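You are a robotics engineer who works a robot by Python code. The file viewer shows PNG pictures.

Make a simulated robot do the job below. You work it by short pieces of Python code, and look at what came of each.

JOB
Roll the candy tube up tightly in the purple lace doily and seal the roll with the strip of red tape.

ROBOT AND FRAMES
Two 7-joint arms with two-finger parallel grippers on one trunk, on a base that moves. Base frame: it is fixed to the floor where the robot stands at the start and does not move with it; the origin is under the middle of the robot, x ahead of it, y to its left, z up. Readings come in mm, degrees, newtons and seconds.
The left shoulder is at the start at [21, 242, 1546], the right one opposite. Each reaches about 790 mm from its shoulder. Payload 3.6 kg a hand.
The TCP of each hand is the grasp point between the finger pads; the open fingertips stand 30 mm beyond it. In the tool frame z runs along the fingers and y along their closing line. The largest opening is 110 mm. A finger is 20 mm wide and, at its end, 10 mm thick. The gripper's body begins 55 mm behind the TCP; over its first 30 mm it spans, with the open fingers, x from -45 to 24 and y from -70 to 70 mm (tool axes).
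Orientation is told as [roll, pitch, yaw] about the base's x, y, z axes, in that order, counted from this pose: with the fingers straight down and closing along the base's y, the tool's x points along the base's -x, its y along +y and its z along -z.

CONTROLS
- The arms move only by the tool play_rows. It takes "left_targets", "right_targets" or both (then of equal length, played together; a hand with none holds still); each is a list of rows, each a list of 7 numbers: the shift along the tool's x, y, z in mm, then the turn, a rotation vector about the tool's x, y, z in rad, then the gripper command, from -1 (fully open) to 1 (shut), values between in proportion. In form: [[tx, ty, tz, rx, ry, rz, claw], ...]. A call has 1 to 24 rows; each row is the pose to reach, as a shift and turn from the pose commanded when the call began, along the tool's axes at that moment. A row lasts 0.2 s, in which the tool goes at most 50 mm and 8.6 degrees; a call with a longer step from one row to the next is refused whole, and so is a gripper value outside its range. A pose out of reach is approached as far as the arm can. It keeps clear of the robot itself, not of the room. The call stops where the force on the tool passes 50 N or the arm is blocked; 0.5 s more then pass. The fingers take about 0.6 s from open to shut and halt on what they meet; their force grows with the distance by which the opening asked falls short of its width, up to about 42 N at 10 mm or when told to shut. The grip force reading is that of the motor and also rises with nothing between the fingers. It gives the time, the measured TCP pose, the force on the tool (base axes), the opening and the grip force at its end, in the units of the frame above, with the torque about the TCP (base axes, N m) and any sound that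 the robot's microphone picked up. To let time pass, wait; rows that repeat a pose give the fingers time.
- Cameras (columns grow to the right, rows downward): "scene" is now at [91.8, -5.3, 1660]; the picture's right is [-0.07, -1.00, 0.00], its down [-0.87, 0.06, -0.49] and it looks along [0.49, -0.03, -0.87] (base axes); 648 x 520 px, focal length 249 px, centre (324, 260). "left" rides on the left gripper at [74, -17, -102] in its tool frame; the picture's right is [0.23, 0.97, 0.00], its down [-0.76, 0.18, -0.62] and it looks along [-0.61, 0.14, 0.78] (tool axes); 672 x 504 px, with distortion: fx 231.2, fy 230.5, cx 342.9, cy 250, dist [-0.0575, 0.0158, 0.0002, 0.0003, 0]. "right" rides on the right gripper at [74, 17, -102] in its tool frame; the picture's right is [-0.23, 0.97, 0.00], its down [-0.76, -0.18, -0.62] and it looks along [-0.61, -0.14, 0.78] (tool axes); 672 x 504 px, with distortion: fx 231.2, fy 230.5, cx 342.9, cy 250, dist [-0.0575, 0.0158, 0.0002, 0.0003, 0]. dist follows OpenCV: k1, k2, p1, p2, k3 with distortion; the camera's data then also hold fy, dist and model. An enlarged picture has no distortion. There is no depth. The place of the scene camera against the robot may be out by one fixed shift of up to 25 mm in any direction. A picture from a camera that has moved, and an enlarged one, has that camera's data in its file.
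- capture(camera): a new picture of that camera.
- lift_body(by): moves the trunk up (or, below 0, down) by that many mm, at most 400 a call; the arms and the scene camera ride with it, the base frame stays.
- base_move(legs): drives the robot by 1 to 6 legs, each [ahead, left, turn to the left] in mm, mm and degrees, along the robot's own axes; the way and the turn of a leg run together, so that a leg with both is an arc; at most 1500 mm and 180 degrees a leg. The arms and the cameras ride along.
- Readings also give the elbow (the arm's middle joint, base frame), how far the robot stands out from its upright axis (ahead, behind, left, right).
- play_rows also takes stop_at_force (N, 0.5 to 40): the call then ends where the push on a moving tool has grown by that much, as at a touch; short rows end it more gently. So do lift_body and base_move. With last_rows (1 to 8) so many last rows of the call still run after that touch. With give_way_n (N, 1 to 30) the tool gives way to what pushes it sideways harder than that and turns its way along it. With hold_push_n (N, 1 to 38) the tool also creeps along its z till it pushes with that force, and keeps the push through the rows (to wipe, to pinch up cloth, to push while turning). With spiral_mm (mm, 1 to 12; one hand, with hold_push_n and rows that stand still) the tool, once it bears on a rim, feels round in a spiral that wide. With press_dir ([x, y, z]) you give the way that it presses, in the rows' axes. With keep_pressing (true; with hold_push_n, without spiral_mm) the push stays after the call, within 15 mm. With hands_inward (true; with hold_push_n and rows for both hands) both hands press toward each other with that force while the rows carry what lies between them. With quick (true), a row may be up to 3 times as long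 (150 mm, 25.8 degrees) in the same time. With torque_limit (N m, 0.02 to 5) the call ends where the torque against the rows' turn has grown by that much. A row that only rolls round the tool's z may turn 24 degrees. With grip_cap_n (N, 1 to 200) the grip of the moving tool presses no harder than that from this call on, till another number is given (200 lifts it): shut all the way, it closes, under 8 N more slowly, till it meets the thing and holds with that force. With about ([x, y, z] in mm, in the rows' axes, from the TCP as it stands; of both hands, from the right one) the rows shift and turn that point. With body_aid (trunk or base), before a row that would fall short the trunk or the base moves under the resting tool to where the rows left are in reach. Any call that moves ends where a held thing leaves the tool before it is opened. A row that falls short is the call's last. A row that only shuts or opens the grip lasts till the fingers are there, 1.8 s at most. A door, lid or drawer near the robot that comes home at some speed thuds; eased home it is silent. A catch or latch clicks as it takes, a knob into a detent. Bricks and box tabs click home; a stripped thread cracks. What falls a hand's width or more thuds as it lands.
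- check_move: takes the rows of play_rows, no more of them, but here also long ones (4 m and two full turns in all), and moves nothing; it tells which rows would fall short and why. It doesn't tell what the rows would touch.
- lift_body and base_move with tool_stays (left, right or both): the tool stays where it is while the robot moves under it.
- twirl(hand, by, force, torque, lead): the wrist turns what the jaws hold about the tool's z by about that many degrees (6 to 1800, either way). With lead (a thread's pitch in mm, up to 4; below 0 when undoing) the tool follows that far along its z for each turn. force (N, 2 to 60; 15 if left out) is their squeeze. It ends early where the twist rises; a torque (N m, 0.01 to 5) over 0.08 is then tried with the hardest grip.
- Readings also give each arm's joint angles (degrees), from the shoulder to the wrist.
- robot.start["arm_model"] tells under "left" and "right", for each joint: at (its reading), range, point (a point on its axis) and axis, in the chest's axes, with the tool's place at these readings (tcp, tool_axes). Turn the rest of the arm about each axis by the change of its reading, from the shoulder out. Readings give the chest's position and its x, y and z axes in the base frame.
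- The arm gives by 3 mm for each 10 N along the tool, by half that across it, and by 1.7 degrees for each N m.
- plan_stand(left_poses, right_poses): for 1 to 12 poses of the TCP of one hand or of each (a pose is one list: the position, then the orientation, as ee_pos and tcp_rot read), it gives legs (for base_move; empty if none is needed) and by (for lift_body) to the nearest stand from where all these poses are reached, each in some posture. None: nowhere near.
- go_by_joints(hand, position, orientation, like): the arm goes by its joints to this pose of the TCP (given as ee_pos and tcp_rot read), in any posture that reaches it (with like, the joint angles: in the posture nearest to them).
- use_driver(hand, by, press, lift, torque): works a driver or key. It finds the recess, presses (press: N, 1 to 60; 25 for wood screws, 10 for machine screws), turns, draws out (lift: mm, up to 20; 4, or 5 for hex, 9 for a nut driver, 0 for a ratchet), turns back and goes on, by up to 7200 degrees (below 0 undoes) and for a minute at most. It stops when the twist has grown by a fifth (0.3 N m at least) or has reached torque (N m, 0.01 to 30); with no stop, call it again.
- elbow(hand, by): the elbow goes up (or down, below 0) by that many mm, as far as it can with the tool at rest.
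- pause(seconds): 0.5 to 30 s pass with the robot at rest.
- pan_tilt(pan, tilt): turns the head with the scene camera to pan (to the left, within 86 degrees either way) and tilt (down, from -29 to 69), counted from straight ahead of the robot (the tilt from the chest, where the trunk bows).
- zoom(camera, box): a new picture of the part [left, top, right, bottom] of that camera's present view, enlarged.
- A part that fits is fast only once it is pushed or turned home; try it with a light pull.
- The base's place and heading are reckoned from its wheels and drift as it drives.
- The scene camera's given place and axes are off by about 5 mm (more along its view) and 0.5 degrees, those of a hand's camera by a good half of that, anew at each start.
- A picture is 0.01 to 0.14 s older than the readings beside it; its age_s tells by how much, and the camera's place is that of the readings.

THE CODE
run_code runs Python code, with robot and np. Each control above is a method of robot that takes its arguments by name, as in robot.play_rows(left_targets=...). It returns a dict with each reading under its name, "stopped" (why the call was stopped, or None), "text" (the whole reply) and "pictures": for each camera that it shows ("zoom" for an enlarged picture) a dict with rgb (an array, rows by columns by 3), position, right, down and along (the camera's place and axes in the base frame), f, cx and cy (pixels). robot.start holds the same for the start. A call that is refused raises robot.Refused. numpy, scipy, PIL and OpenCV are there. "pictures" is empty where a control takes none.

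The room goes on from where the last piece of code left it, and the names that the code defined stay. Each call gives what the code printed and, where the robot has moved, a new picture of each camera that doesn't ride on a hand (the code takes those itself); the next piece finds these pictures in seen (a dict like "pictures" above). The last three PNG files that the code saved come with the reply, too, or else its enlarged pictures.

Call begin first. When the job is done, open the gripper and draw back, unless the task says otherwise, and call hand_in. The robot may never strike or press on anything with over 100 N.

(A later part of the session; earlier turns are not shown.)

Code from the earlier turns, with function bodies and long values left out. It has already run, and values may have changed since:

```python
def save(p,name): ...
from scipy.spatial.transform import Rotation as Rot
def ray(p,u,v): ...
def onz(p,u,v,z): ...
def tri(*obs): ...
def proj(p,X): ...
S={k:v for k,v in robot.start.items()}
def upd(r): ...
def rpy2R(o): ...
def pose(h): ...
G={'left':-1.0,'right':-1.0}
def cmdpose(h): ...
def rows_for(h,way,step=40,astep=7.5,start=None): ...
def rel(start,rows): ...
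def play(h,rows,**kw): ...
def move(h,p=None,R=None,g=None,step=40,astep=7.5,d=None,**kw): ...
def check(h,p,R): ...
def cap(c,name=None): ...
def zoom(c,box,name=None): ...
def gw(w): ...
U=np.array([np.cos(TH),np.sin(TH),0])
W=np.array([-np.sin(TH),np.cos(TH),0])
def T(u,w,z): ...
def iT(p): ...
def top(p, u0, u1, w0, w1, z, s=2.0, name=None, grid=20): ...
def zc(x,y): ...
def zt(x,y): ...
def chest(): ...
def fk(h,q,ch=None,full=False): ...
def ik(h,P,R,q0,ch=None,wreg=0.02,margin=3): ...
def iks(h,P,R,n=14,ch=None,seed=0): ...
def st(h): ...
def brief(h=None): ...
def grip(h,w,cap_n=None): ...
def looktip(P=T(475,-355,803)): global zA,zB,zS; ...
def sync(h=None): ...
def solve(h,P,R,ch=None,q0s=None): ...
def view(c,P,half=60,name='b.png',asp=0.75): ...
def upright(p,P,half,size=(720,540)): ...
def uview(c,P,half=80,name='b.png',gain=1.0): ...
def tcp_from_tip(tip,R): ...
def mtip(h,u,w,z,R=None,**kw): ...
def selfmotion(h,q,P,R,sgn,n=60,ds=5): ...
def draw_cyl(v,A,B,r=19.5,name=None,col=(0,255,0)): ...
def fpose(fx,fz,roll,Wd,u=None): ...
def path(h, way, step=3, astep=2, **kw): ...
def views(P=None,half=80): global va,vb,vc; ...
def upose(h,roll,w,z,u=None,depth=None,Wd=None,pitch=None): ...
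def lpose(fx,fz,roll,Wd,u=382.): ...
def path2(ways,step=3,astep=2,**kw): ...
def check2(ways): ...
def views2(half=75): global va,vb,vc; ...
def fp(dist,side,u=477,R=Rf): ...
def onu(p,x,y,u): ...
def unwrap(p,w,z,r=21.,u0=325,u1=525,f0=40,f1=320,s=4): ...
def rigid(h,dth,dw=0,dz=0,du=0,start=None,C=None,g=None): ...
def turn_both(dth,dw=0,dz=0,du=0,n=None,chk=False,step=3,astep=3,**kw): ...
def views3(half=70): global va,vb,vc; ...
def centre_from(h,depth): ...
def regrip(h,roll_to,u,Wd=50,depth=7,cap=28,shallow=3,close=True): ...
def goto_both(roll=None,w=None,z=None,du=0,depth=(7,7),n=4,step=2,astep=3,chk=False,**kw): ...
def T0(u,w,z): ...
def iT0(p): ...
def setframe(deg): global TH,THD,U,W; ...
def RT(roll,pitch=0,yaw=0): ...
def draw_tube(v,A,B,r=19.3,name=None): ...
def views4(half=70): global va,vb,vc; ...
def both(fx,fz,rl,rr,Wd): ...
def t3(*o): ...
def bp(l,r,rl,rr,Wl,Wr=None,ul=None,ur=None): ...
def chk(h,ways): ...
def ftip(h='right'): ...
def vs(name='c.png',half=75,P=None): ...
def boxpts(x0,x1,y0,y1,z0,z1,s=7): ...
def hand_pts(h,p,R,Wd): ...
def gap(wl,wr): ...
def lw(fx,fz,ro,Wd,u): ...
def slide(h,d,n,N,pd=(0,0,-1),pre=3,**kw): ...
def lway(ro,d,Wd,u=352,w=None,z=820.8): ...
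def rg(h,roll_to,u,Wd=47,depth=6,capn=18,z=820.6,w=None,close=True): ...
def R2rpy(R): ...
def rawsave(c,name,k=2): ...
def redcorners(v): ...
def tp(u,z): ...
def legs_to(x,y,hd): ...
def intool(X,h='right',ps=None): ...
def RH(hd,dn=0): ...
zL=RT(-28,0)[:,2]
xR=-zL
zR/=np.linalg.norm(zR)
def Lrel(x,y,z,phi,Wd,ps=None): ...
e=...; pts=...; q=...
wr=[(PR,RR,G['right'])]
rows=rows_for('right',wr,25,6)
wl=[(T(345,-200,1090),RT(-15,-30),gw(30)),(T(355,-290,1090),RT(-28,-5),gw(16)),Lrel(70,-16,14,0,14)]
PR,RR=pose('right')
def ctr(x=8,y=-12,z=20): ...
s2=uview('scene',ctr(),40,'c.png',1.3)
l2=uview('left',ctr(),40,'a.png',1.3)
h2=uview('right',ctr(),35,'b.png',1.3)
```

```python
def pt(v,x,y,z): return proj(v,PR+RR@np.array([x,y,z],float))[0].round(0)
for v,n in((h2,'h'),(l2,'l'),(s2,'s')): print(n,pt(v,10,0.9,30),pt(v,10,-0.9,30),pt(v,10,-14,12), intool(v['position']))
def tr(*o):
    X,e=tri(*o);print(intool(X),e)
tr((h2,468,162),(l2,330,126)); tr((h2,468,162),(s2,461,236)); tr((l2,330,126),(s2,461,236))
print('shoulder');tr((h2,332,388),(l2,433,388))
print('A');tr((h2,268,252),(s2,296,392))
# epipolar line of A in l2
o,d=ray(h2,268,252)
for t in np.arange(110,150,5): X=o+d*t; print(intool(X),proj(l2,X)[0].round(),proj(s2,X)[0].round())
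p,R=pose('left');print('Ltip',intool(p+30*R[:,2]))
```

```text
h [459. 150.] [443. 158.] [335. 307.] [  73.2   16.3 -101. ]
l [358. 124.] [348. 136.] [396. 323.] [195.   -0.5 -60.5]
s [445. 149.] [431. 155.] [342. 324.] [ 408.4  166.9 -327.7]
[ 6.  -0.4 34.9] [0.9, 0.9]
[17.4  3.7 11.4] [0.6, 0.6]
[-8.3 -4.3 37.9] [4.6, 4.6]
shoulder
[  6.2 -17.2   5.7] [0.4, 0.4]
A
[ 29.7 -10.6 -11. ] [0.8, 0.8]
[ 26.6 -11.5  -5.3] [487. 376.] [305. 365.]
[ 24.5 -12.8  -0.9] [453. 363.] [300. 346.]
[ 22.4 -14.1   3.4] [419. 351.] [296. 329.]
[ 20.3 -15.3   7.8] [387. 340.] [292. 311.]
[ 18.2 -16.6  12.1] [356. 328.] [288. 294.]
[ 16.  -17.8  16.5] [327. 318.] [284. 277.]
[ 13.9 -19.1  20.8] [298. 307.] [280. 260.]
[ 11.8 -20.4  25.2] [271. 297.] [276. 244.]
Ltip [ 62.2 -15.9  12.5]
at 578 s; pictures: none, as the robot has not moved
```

```python
wl=[Lrel(35,-18,19,0,12),Lrel(20,-18,19,0,12)]
chk('left',wl+[Lrel(11,-18,19,0,12)])
path('left',wl,step=5,astep=3)
upd(robot.pause(seconds=0.5))
PR,RR=pose('right'); p,R=pose('left');print('Ltip',intool(p+30*R[:,2]))
def v3(half=35):
    global l2,h2,s2
    l2=uview('left',ctr(*CT),half,'a.png',1.3); h2=uview('right',ctr(*CT),half,'b.png',1.3); s2=uview('scene',ctr(*CT),half+10,'c.png',1.3)
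CT=(14,-14,20); v3()
```

```text
every row is in reach
left T [ 361.  -361.6 1033.7] rot [-28.2, 2.1, 24.3] F [-0.7  0.4  0.9] w 12.2 gf 0.0 q [  43.   11.  -44.   94.   92. -112.   95.] elb [ 175.  -75. 1105.]
Ltip [ 20.4 -19.1  17.7]
at 581 s; pictures: scene, a.png, b.png, c.png
```

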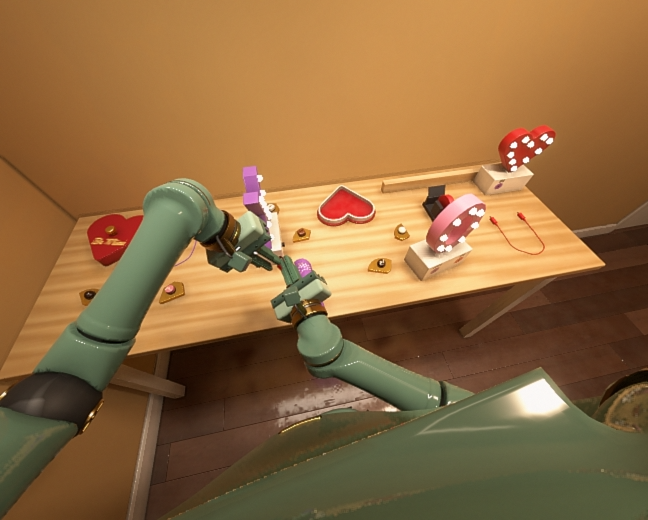

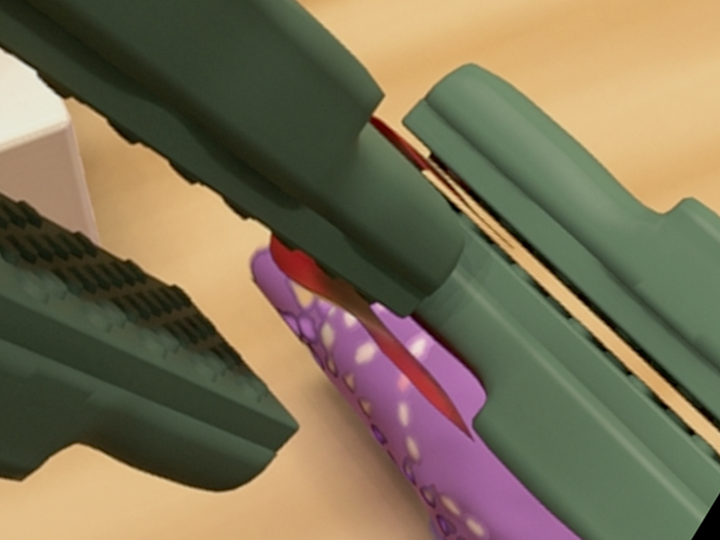

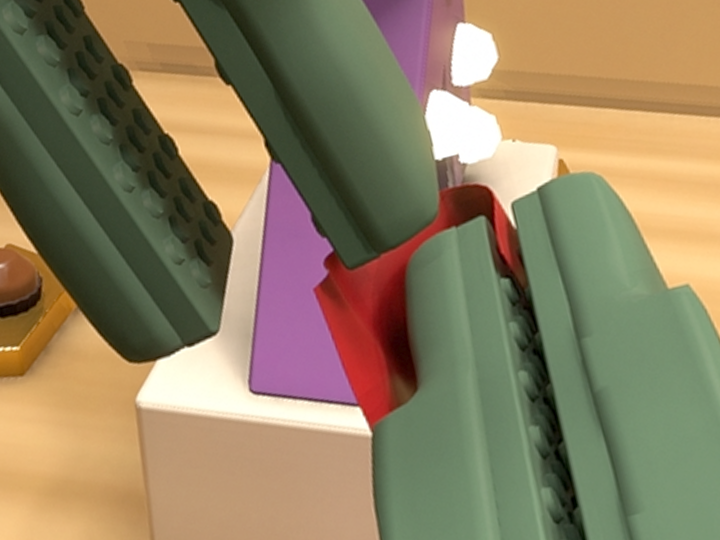

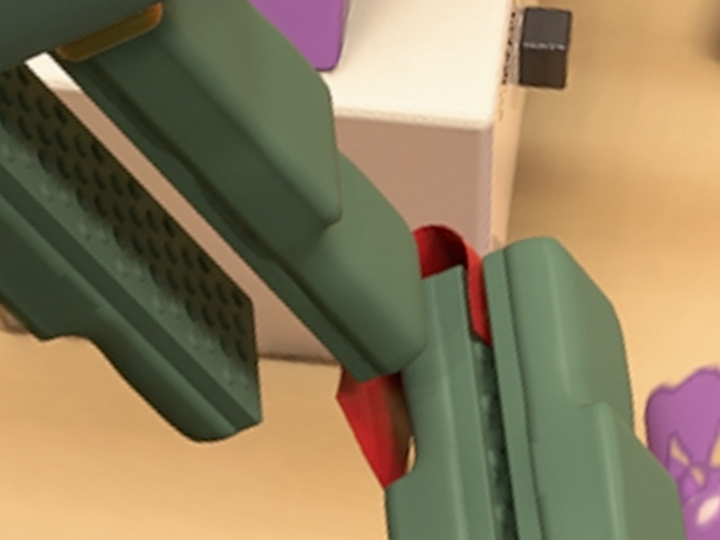

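```python
sync('left')
p,R,g=Lrel(10.5,-18,19,0,12)
move('left',p,R,g,step=1,stop_at_force=2.5); sync('left')
upd(robot.pause(seconds=0.5)); brief()
PR,RR=pose('right'); p,R=pose('left');print('Ltip',intool(p+30*R[:,2]))
v3()
```

```text
left T [ 362.1 -368.  1026.9] rot [-28.2, 2.1, 24.2] F [-2.   1.2  2.8] w 12.0 gf 0.6 q [  43.   10.  -44.   92.   90. -111.   94.] elb [ 172.  -78. 1104.]
left T [ 362.2 -367.8 1027. ] rot [-28.3, 2.0, 24.3] F [-0.9  0.4  2.6] w 12.0 gf 0.7 q [  43.   10.  -44.   92.   90. -111.   94.] elb [ 172.  -78. 1104.]
right T [ 345.2 -403.7  999.3] rot [85.0, 61.7, -69.9] F [ 0.7 -0.5 -2.8] w 1.8 gf 22.1 q [   0.   10.  -46.  103.  -65.  -49. -114.] elb [ -48. -622. 1016.]
Ltip [ 11.5 -17.   18.5]
at 584 s; pictures: scene, a.png, b.png, c.png
```

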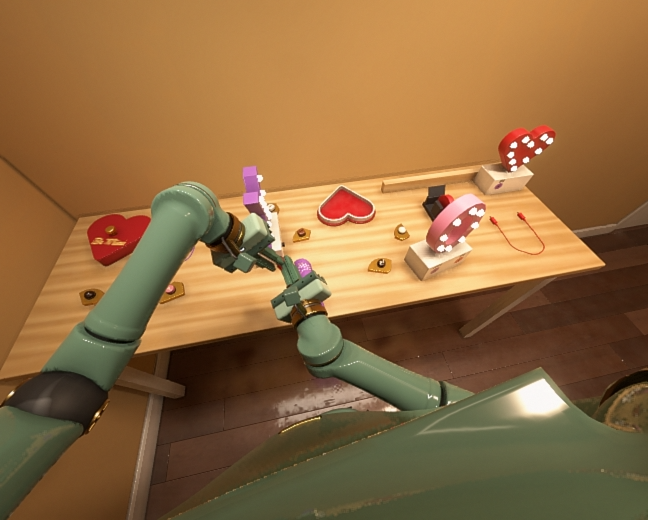

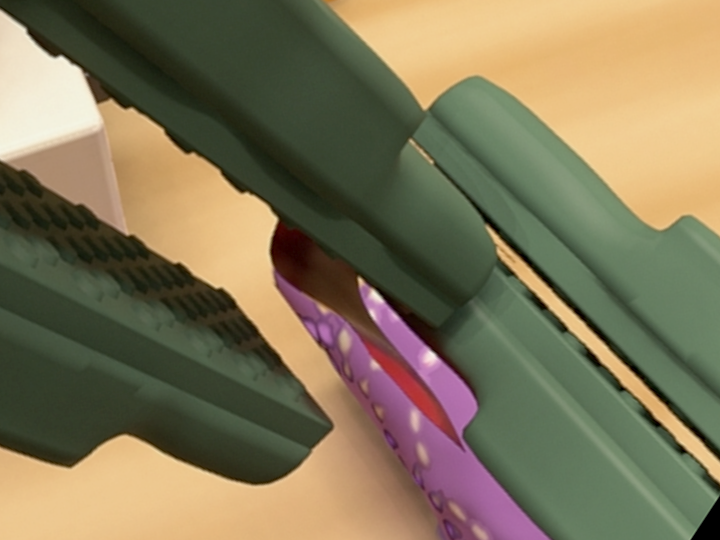

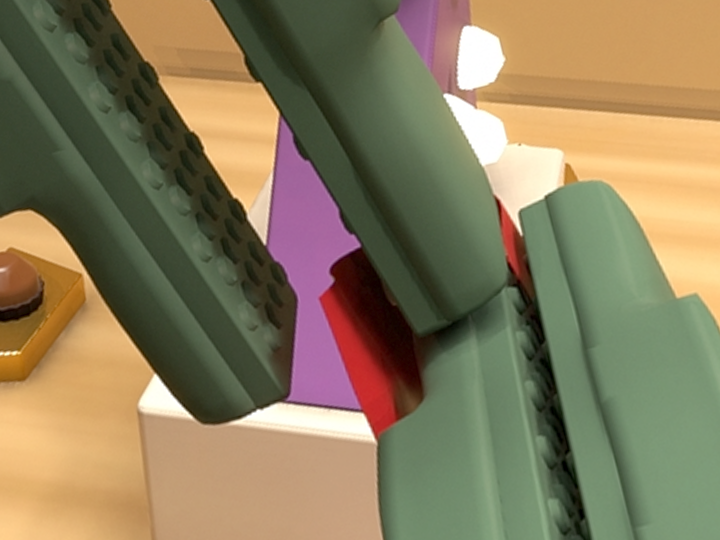

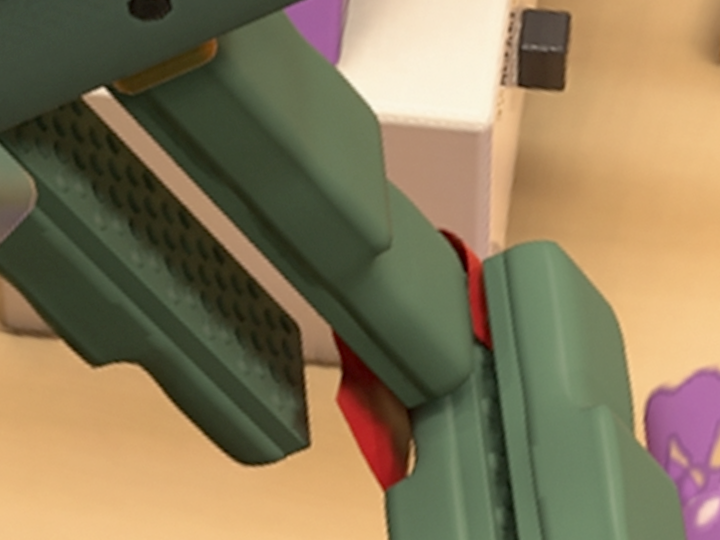

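```python
path('left',[Lrel(11.9,-18,19,0,8),Lrel(11.7,-18.5,19,0,3.5)],step=1); upd(robot.pause(seconds=0.5)); brief()
hb=uview('right',ctr(*CT),35,'c.png',1.3)
path('left',[Lrel(11.5,-25,21,12,3.5)],step=1,astep=2); upd(robot.pause(seconds=0.5)); brief()
l2=uview('left',ctr(*CT),35,'a.png',1.3); h2=uview('right',ctr(*CT),35,'b.png',1.3)
```

```text
left T [ 363.9 -366.3 1024.8] rot [-28.0, 2.7, 24.5] F [ 0.3 -0.7 -0.6] w 3.4 gf 0.0 q [  43.   10.  -44.   91.   90. -110.   94.] elb [ 175.  -81. 1104.]
left T [ 363.7 -366.4 1024.8] rot [-28.0, 2.7, 24.5] F [ 0.1 -0.1  0.6] w 3.4 gf 0.2 q [  43.   10.  -44.   91.   90. -110.   94.] elb [ 175.  -81. 1104.]
right T [ 345.3 -404.   999.8] rot [85.2, 61.9, -69.5] F [ 0.6 -0.2  0.1] w 1.8 gf 22.2 q [   0.   10.  -46.  103.  -65.  -49. -114.] elb [ -48. -622. 1016.]
left T [ 364.7 -361.3 1021.6] rot [-28.2, -3.3, 14.2] F [ 0.8 -0.5  0.5] w 3.4 gf 0.2 q [  42.   10.  -43.   92.   90. -111.   81.] elb [ 170.  -76. 1098.]
left T [ 364.6 -361.2 1021.6] rot [-28.2, -3.3, 14.3] F [ 0.4 -0.7 -0.8] w 3.4 gf 0.3 q [  42.   10.  -43.   92.   90. -111.   81.] elb [ 170.  -76. 1098.]
right T [ 345.1 -403.9  999.7] rot [85.1, 61.8, -69.6] F [-1.  -0.4  0.3] w 1.8 gf 22.4 q [   0.   10.  -46.  103.  -65.  -49. -114.] elb [ -48. -622. 1016.]
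at 588 s; pictures: scene, c.png, a.png, b.png
```

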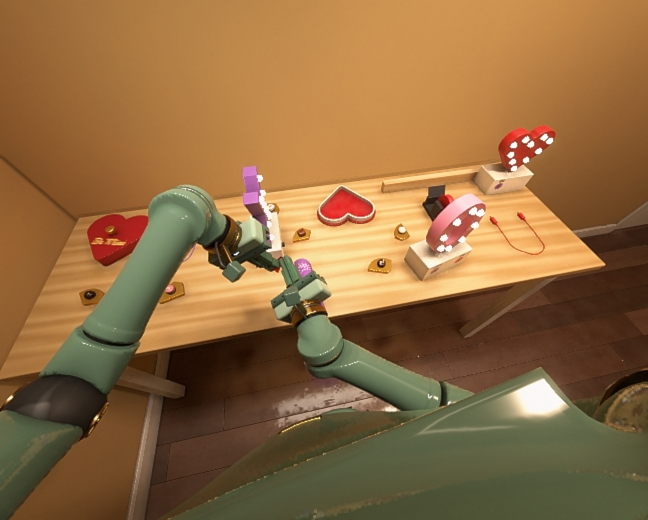

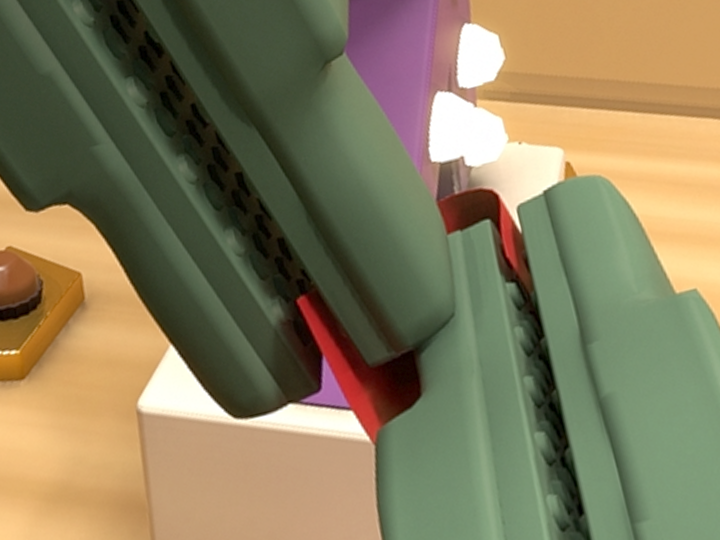

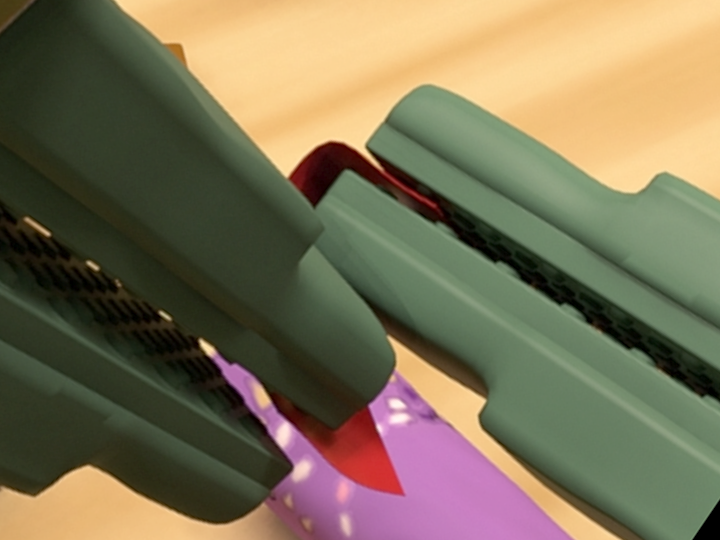

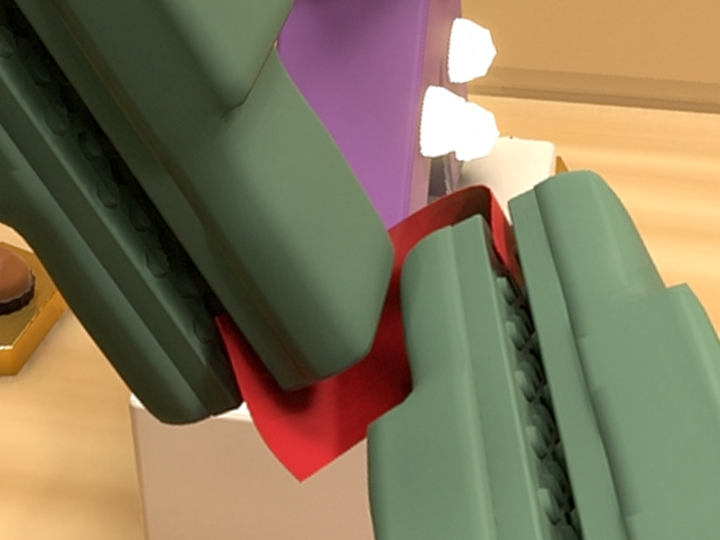

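```python
way=[Lrel(11,-29,30,25,3.5),Lrel(10,-31,42,48,3.5),Lrel(8.5,-28,53,85,3.5)]
path('left',way,step=2,astep=4); upd(robot.pause(seconds=0.5))
CT=(5,-15,42); v3(40)
```

```text
left T [ 394.9 -358.8 1016.6] rot [-5.9, -27.9, -58.1] F [-3.9 -2.4  2.8] w 4.0 gf 2.5 q [  45.    8.  -42.   82.   90. -108.    1.] elb [ 183.  -85. 1112.]
at 593 s; pictures: scene, a.png, b.png, c.png
```

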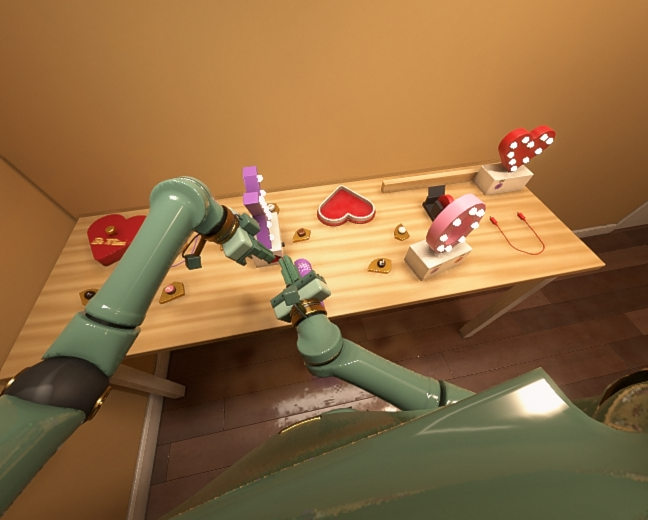

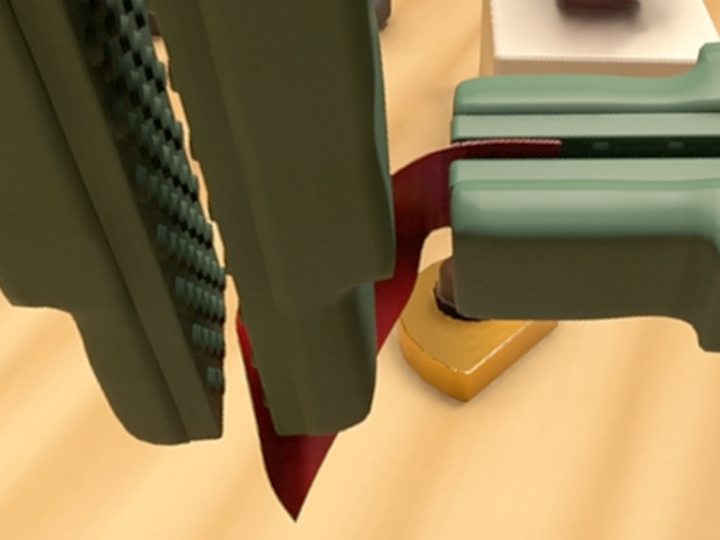

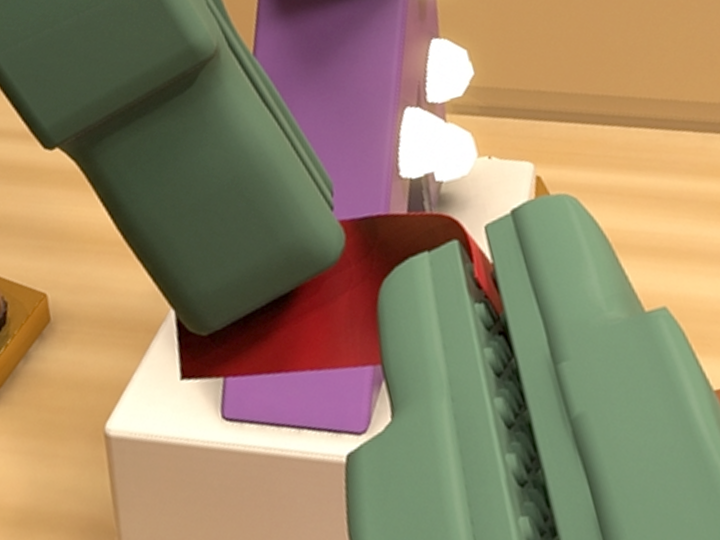

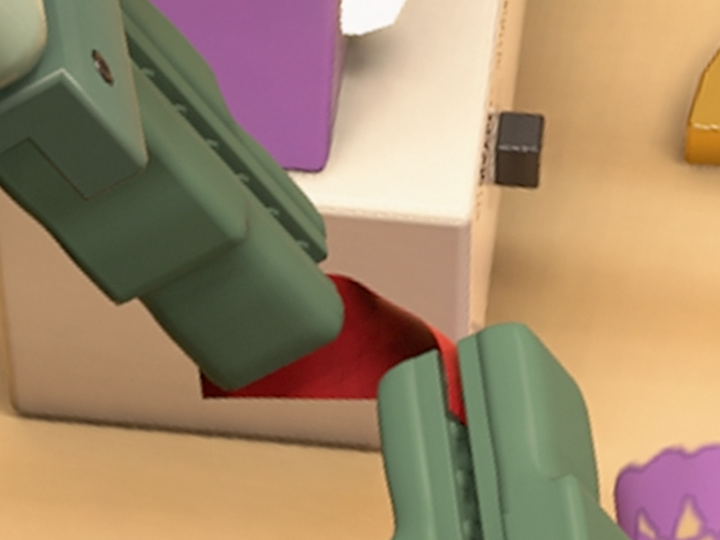

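```python
def Lin(x,y,z,phi,Wd):
    """inner pad's middle at (x,y,z)"""
    p,R,g=Lrel(x,y,z,phi,Wd); return (p+R[:,1]*Wd/2,R,g)
sync('left'); PR,RR=pose('right'); p,R=pose('left'); print(intool(p+30*R[:,2]-2*R[:,1]))
path('left',[Lin(7.5,-25.5,49.5,95,4),Lin(7,-24,51,105,14)],step=1,astep=3); upd(robot.pause(seconds=0.7)); brief()
v3(40)
```

```text
[  7.7 -25.9  48.3]
STOP stopped in row 4 (left hand): the held thing left the tool; the commanded pose is now the measured one
left T [ 397.2 -357.7 1016.6] rot [-2.9, -27.9, -63.5] F [-0.6  0.7 -0.2] w 3.7 gf 0.3 q [  46.    8.  -43.   82.   89. -108.   -3.] elb [ 185.  -87. 1115.]
left T [ 397.1 -357.8 1016.7] rot [-2.9, -27.9, -63.5] F [-0.5  0.3  0.7] w 3.7 gf 0.3 q [  46.    8.  -43.   82.   89. -108.   -3.] elb [ 185.  -87. 1115.]
right T [ 345.1 -403.1  999.2] rot [85.3, 61.8, -69.7] F [ 0.6  0.7 -0.8] w 1.8 gf 22.1 q [   0.   10.  -46.  103.  -65.  -49. -114.] elb [ -45. -622. 1015.]
at 595 s; pictures: scene, a.png, b.png, c.png
```

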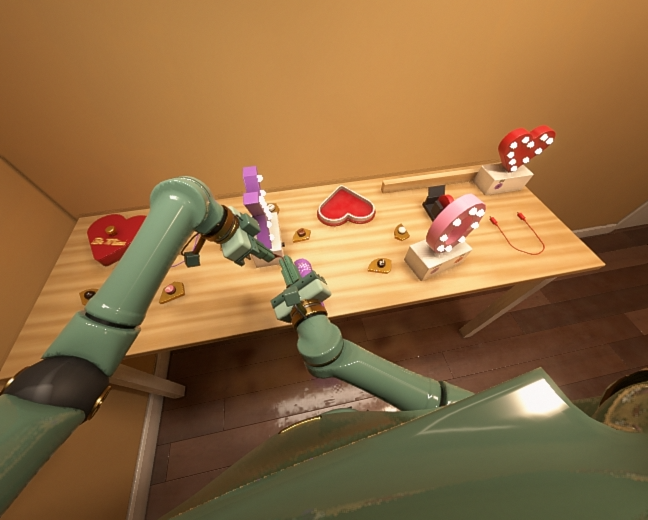

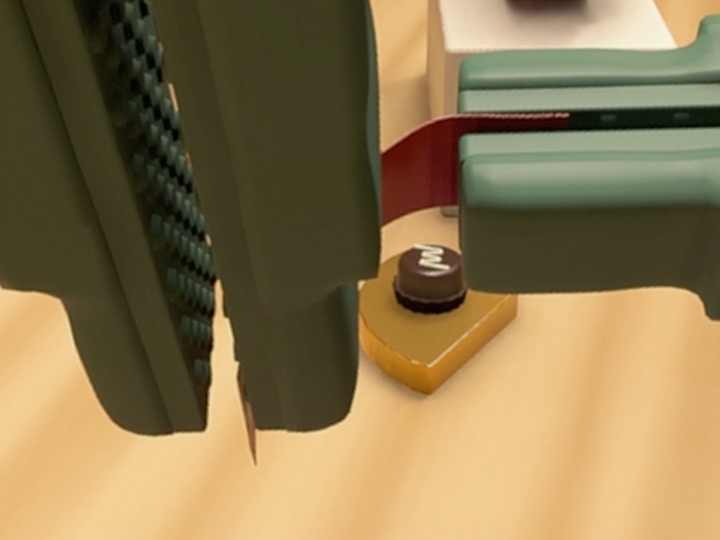

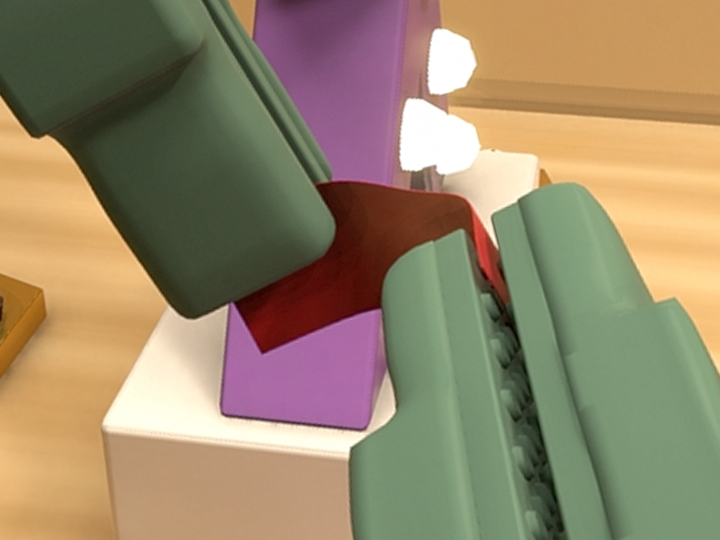

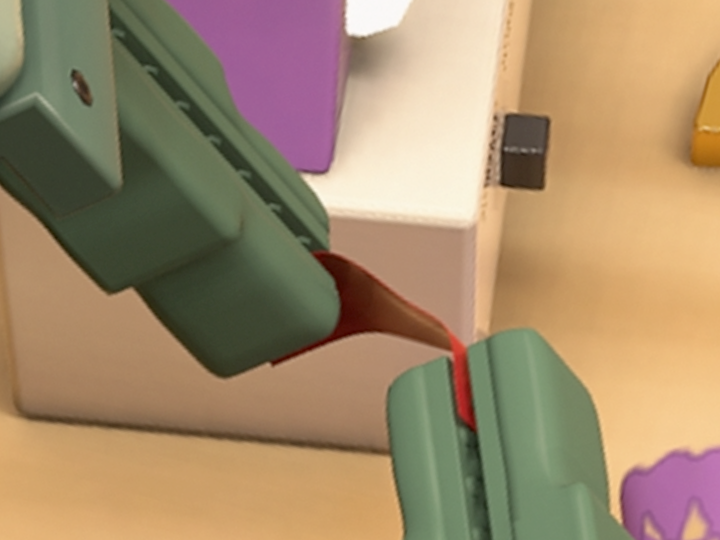

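```python
sync('left')
path('left',[Lin(7,-24.5,51,100,16)],step=0.8,astep=2); upd(robot.pause(seconds=0.7)); brief()
v3(40)
```

```text
left T [ 403.9 -360.6 1017.4] rot [2.5, -28.2, -75.1] F [ 0.2 -0.5  0.2] w 14.7 gf 0.0 q [  47.    8.  -43.   80.   89. -107.  -15.] elb [ 188.  -91. 1118.]
left T [ 403.7 -360.7 1017.4] rot [2.5, -28.2, -75.1] F [ 1.1  0.4 -0.3] w 14.7 gf 0.1 q [  47.    8.  -43.   80.   89. -107.  -15.] elb [ 188.  -91. 1118.]
right T [ 345.  -403.1  999.2] rot [85.3, 61.8, -69.7] F [ 0.  -0.2 -0.2] w 1.8 gf 21.8 q [   0.   10.  -46.  103.  -65.  -49. -114.] elb [ -45. -622. 1015.]
at 598 s; pictures: scene, a.png, b.png, c.png
```

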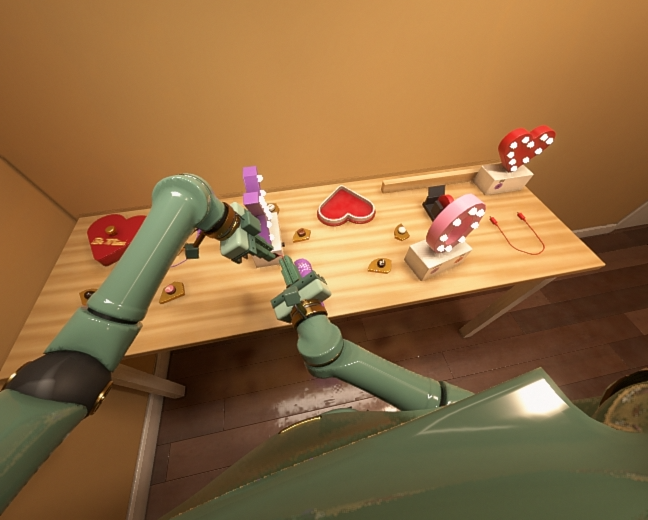

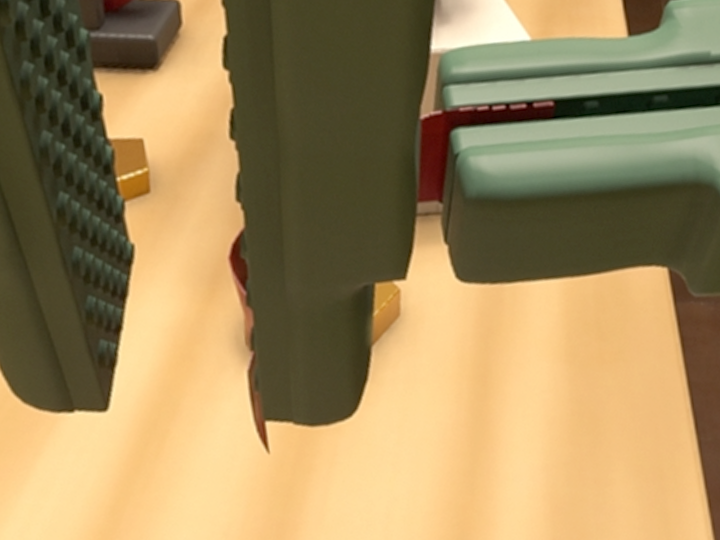

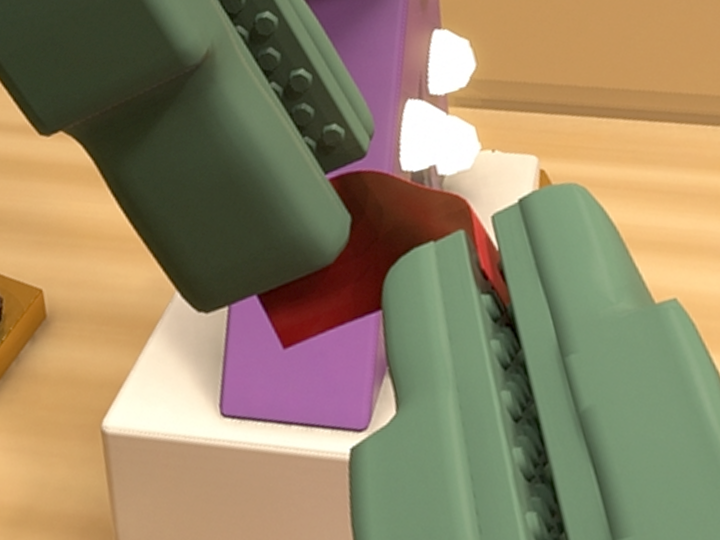

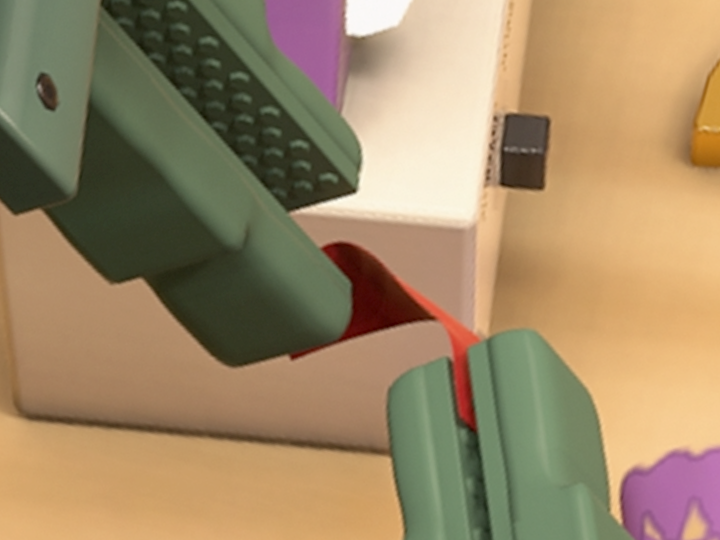

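```python
sync('left')
way=[Lin(6,-18,59,128,30),Lin(5,-9,65,158,50),Lin(4,0,67,182,70),Lin(4,6,66,215,84),Lin(4,9,65,243,84)]
chk('left',way); print([gap(w_,(PR,RR,1.0)) for w_ in way])
path('left',way[:3],step=3,astep=4,stop_at_force=4); upd(robot.pause(seconds=0.5))
CT=(2,0,52); v3(40)
```

```text
every row is in reach
[14.5, 21.7, 27.1, 27.9, 26.3]
left T [ 414.6 -413.1 1040.7] rot [28.0, -1.8, -157.4] F [-1.3  0.3  0.5] w 72.7 gf 0.0 q [  54.    1.  -46.   71.   88. -105.  -96.] elb [ 211. -129. 1146.]
at 604 s; pictures: scene, a.png, b.png, c.png
```

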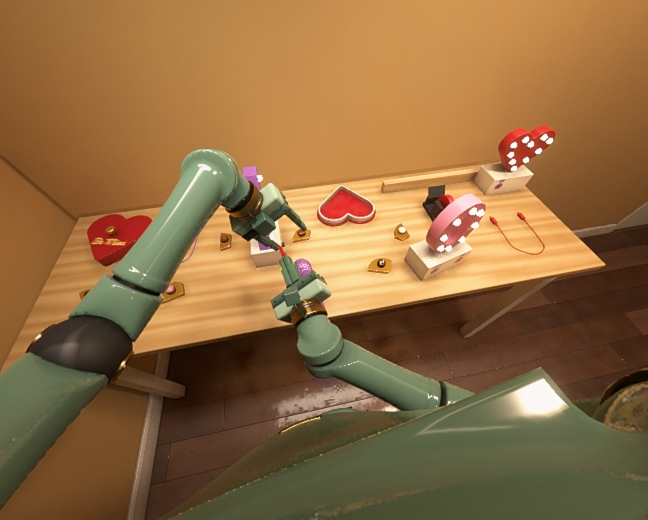

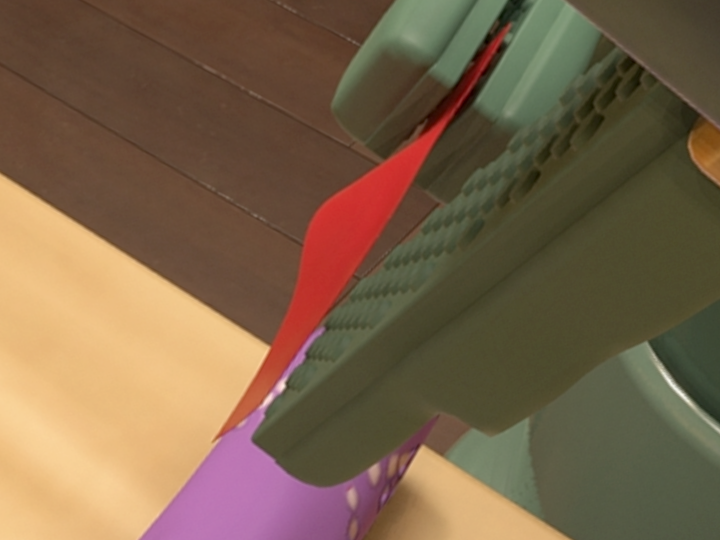

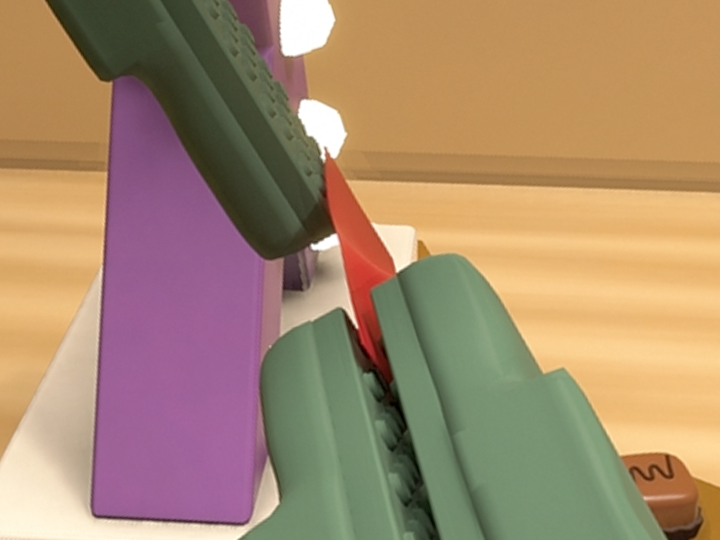

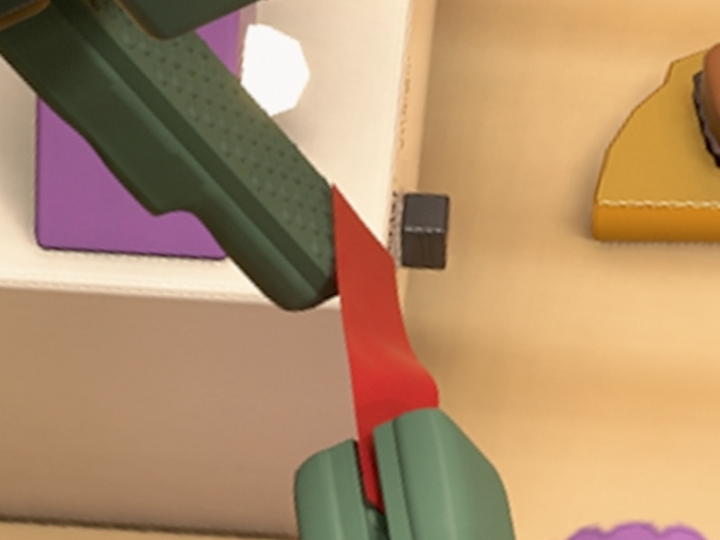

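```python
sync('left')
path('left',[Lin(5,-3,66,205,80),Lin(6,-2,66,232,84)],step=2,astep=4,stop_at_force=3); upd(robot.pause(seconds=0.5))
v3(40)
```

```text
left T [ 382.4 -405.  1038.7] rot [20.6, 20.0, 157.1] F [-0.4 -0.4  0. ] w 84.0 gf 0.0 q [  49.    5.  -48.   82.   89. -107. -139.] elb [ 195. -109. 1125.]
at 609 s; pictures: scene, a.png, b.png, c.png
```

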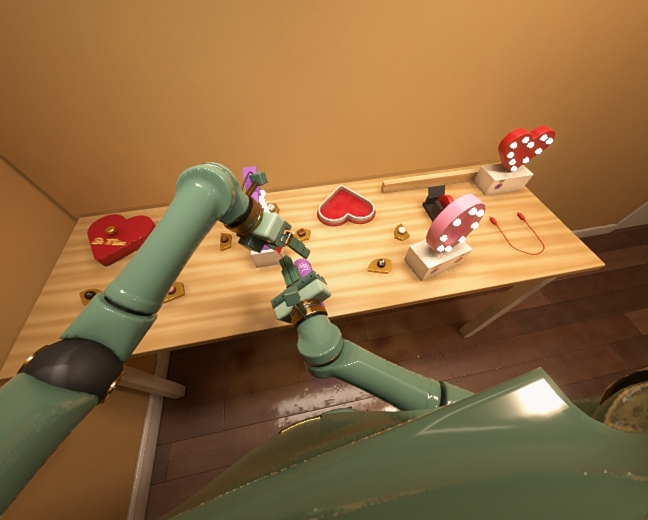

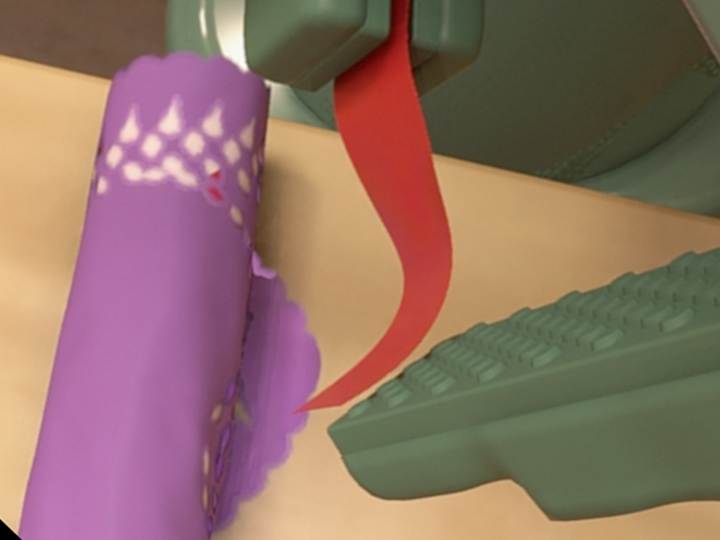

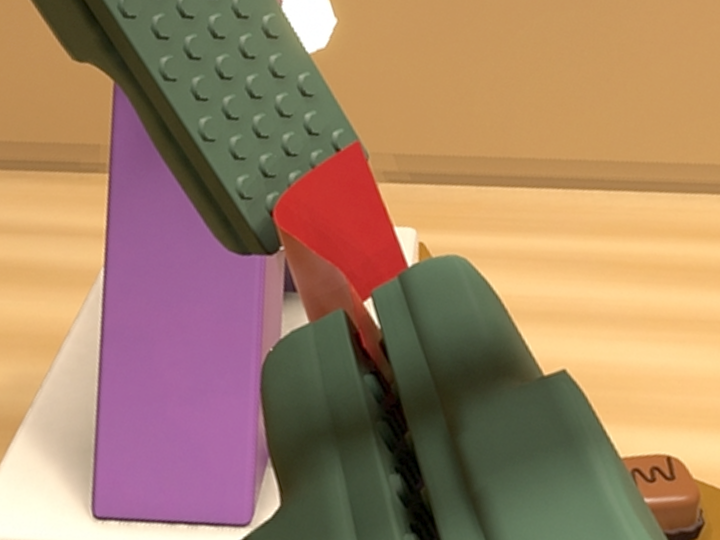

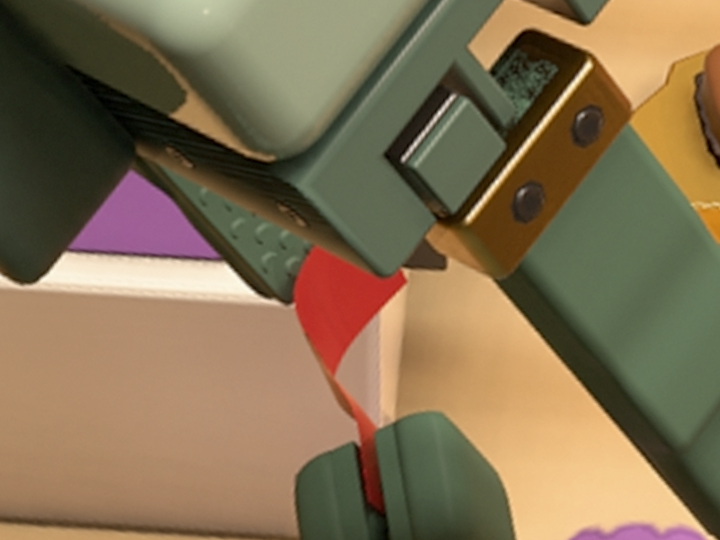

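```python
sync('left')
path('left',[Lin(7,3,70,245,84)],step=1,astep=2); upd(robot.pause(seconds=0.3))
hb=uview('right',ctr(*CT),40,'c.png',1.3)
path('left',[Lin(8,7,75,248,84),Lin(10,10,81,248,84)],step=0.6,astep=2); upd(robot.pause(seconds=1.0))
l2=uview('left',ctr(*CT),45,'a.png',1.3); h2=uview('right',ctr(*CT),40,'b.png',1.3); brief()
```

```text
left T [ 381.9 -402.4 1039.4] rot [15.0, 24.0, 143.8] F [-0.2  0.5  0. ] w 84.0 gf 0.0 q [  49.    5.  -48.   84.   89. -107. -151.] elb [ 197. -106. 1129.]
Traceback (most recent call last):
  File "code177", line 2, in <module>
    path('left',[Lin(7,3,70,245,84)],step=1,astep=2); upd(robot.pause(seconds=0.3))
                                                          ~~~~~~~~~~~^^^^^^^^^^^^^
Refused: 0.3 is not a number from 0.5 to 30
at 611 s; pictures: scene
```

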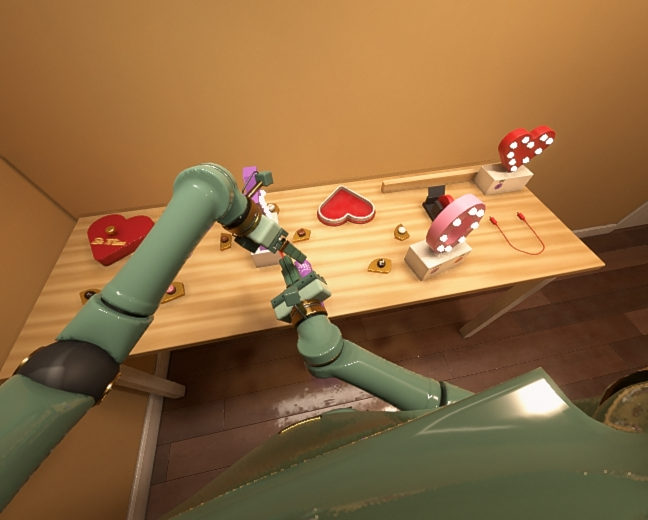

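```python
hb=uview('left',ctr(*CT),45,'c.png',1.3)
path('left',[Lin(8,7,75,248,84),Lin(10,10,81,248,84)],step=0.6,astep=2); upd(robot.pause(seconds=1.0))
l2=uview('left',ctr(*CT),45,'a.png',1.3); h2=uview('right',ctr(*CT),40,'b.png',1.3); brief()
```

```text
left T [ 390.2 -404.8 1044.3] rot [14.1, 25.1, 140.6] F [-0.2 -0.   0.1] w 84.0 gf 0.0 q [  50.    4.  -46.   81.   89. -108. -155.] elb [ 197. -113. 1131.]
left T [ 390.2 -404.8 1044.3] rot [14.1, 25.1, 140.6] F [0.5 0.5 0.5] w 84.0 gf 0.0 q [  50.    4.  -46.   81.   89. -108. -155.] elb [ 197. -113. 1131.]
right T [ 345.1 -403.2  999.2] rot [85.3, 61.9, -69.6] F [-0.6  0.5  0.3] w 1.8 gf 21.9 q [   0.   10.  -46.  103.  -65.  -49. -113.] elb [ -45. -622. 1015.]
at 617 s; pictures: scene, c.png, a.png, b.png
```

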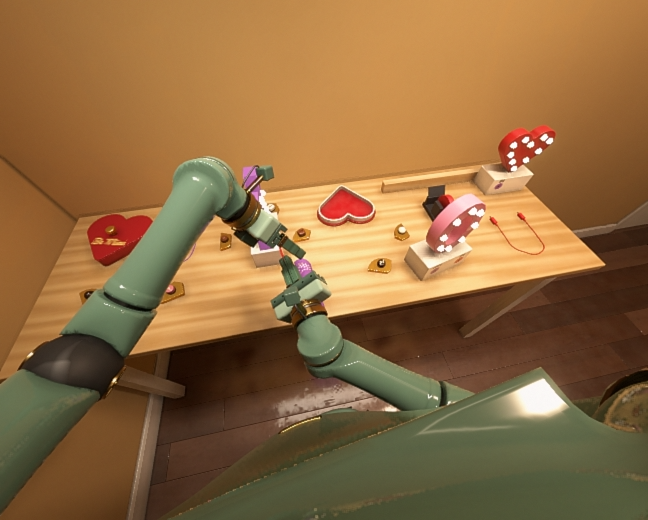

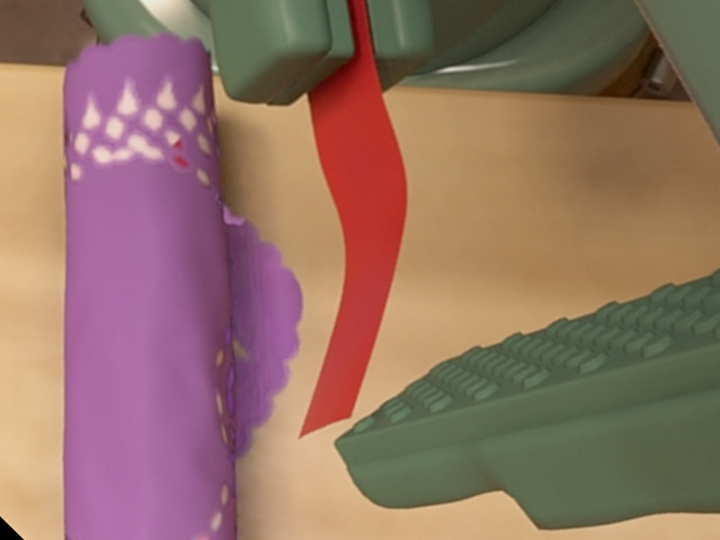

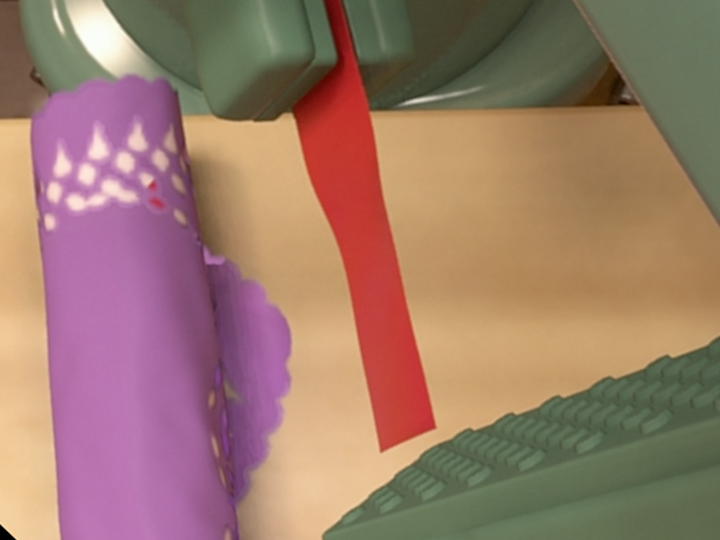

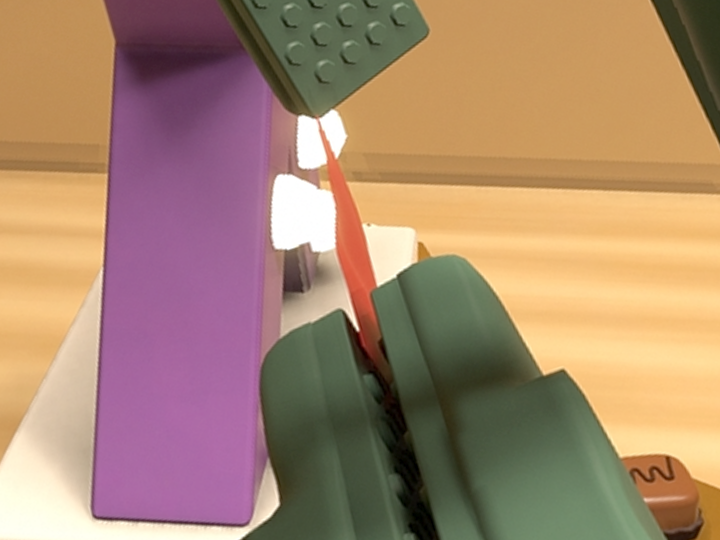

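```python
sync('left')
path('left',[Lin(16,10,86,248,84),Lin(45,8,88,240,84)],step=3,astep=3); upd(robot.pause(seconds=0.5))
l2=uview('left',ctr(*CT),45,'a.png',1.3); h2=uview('right',ctr(*CT),40,'b.png',1.3)
way=[Lin(70,-30,70,200,70),Lin(80,-60,40,140,66),Lin(80,-70,30,80,66),Lin(80,-80,30,20,66)]
chk('left',way); path('left',way,step=15,astep=7)
s2=uview('scene',ctr(*CT),50,'c.png',1.3)
```

```text
left T [ 402.1 -389.2 1075.3] rot [16.9, 22.4, 148.5] F [0.  0.9 0.4] w 84.0 gf 0.0 q [  54.    6.  -46.   82.   95. -112. -145.] elb [ 212. -104. 1146.]
left hand would fall short: row 4 (row 4: joint 6, 7 at its end (1 is at the shoulder); short by 15.0 mm and 104.0 degrees; another posture of the arm reaches the last pose; with body_aid the robot looks for a place from which the rows are in reach)
left T [ 380.2 -250.4 1041.5] rot [-27.0, -7.1, 7.0] F [-1.  -0.6 -0.1] w 67.1 gf 0.0 q [ 53.  34. -56.  97. 105. -96.  64.] elb [ 179.   43. 1168.]
at 631 s; pictures: scene, a.png, b.png, c.png
```

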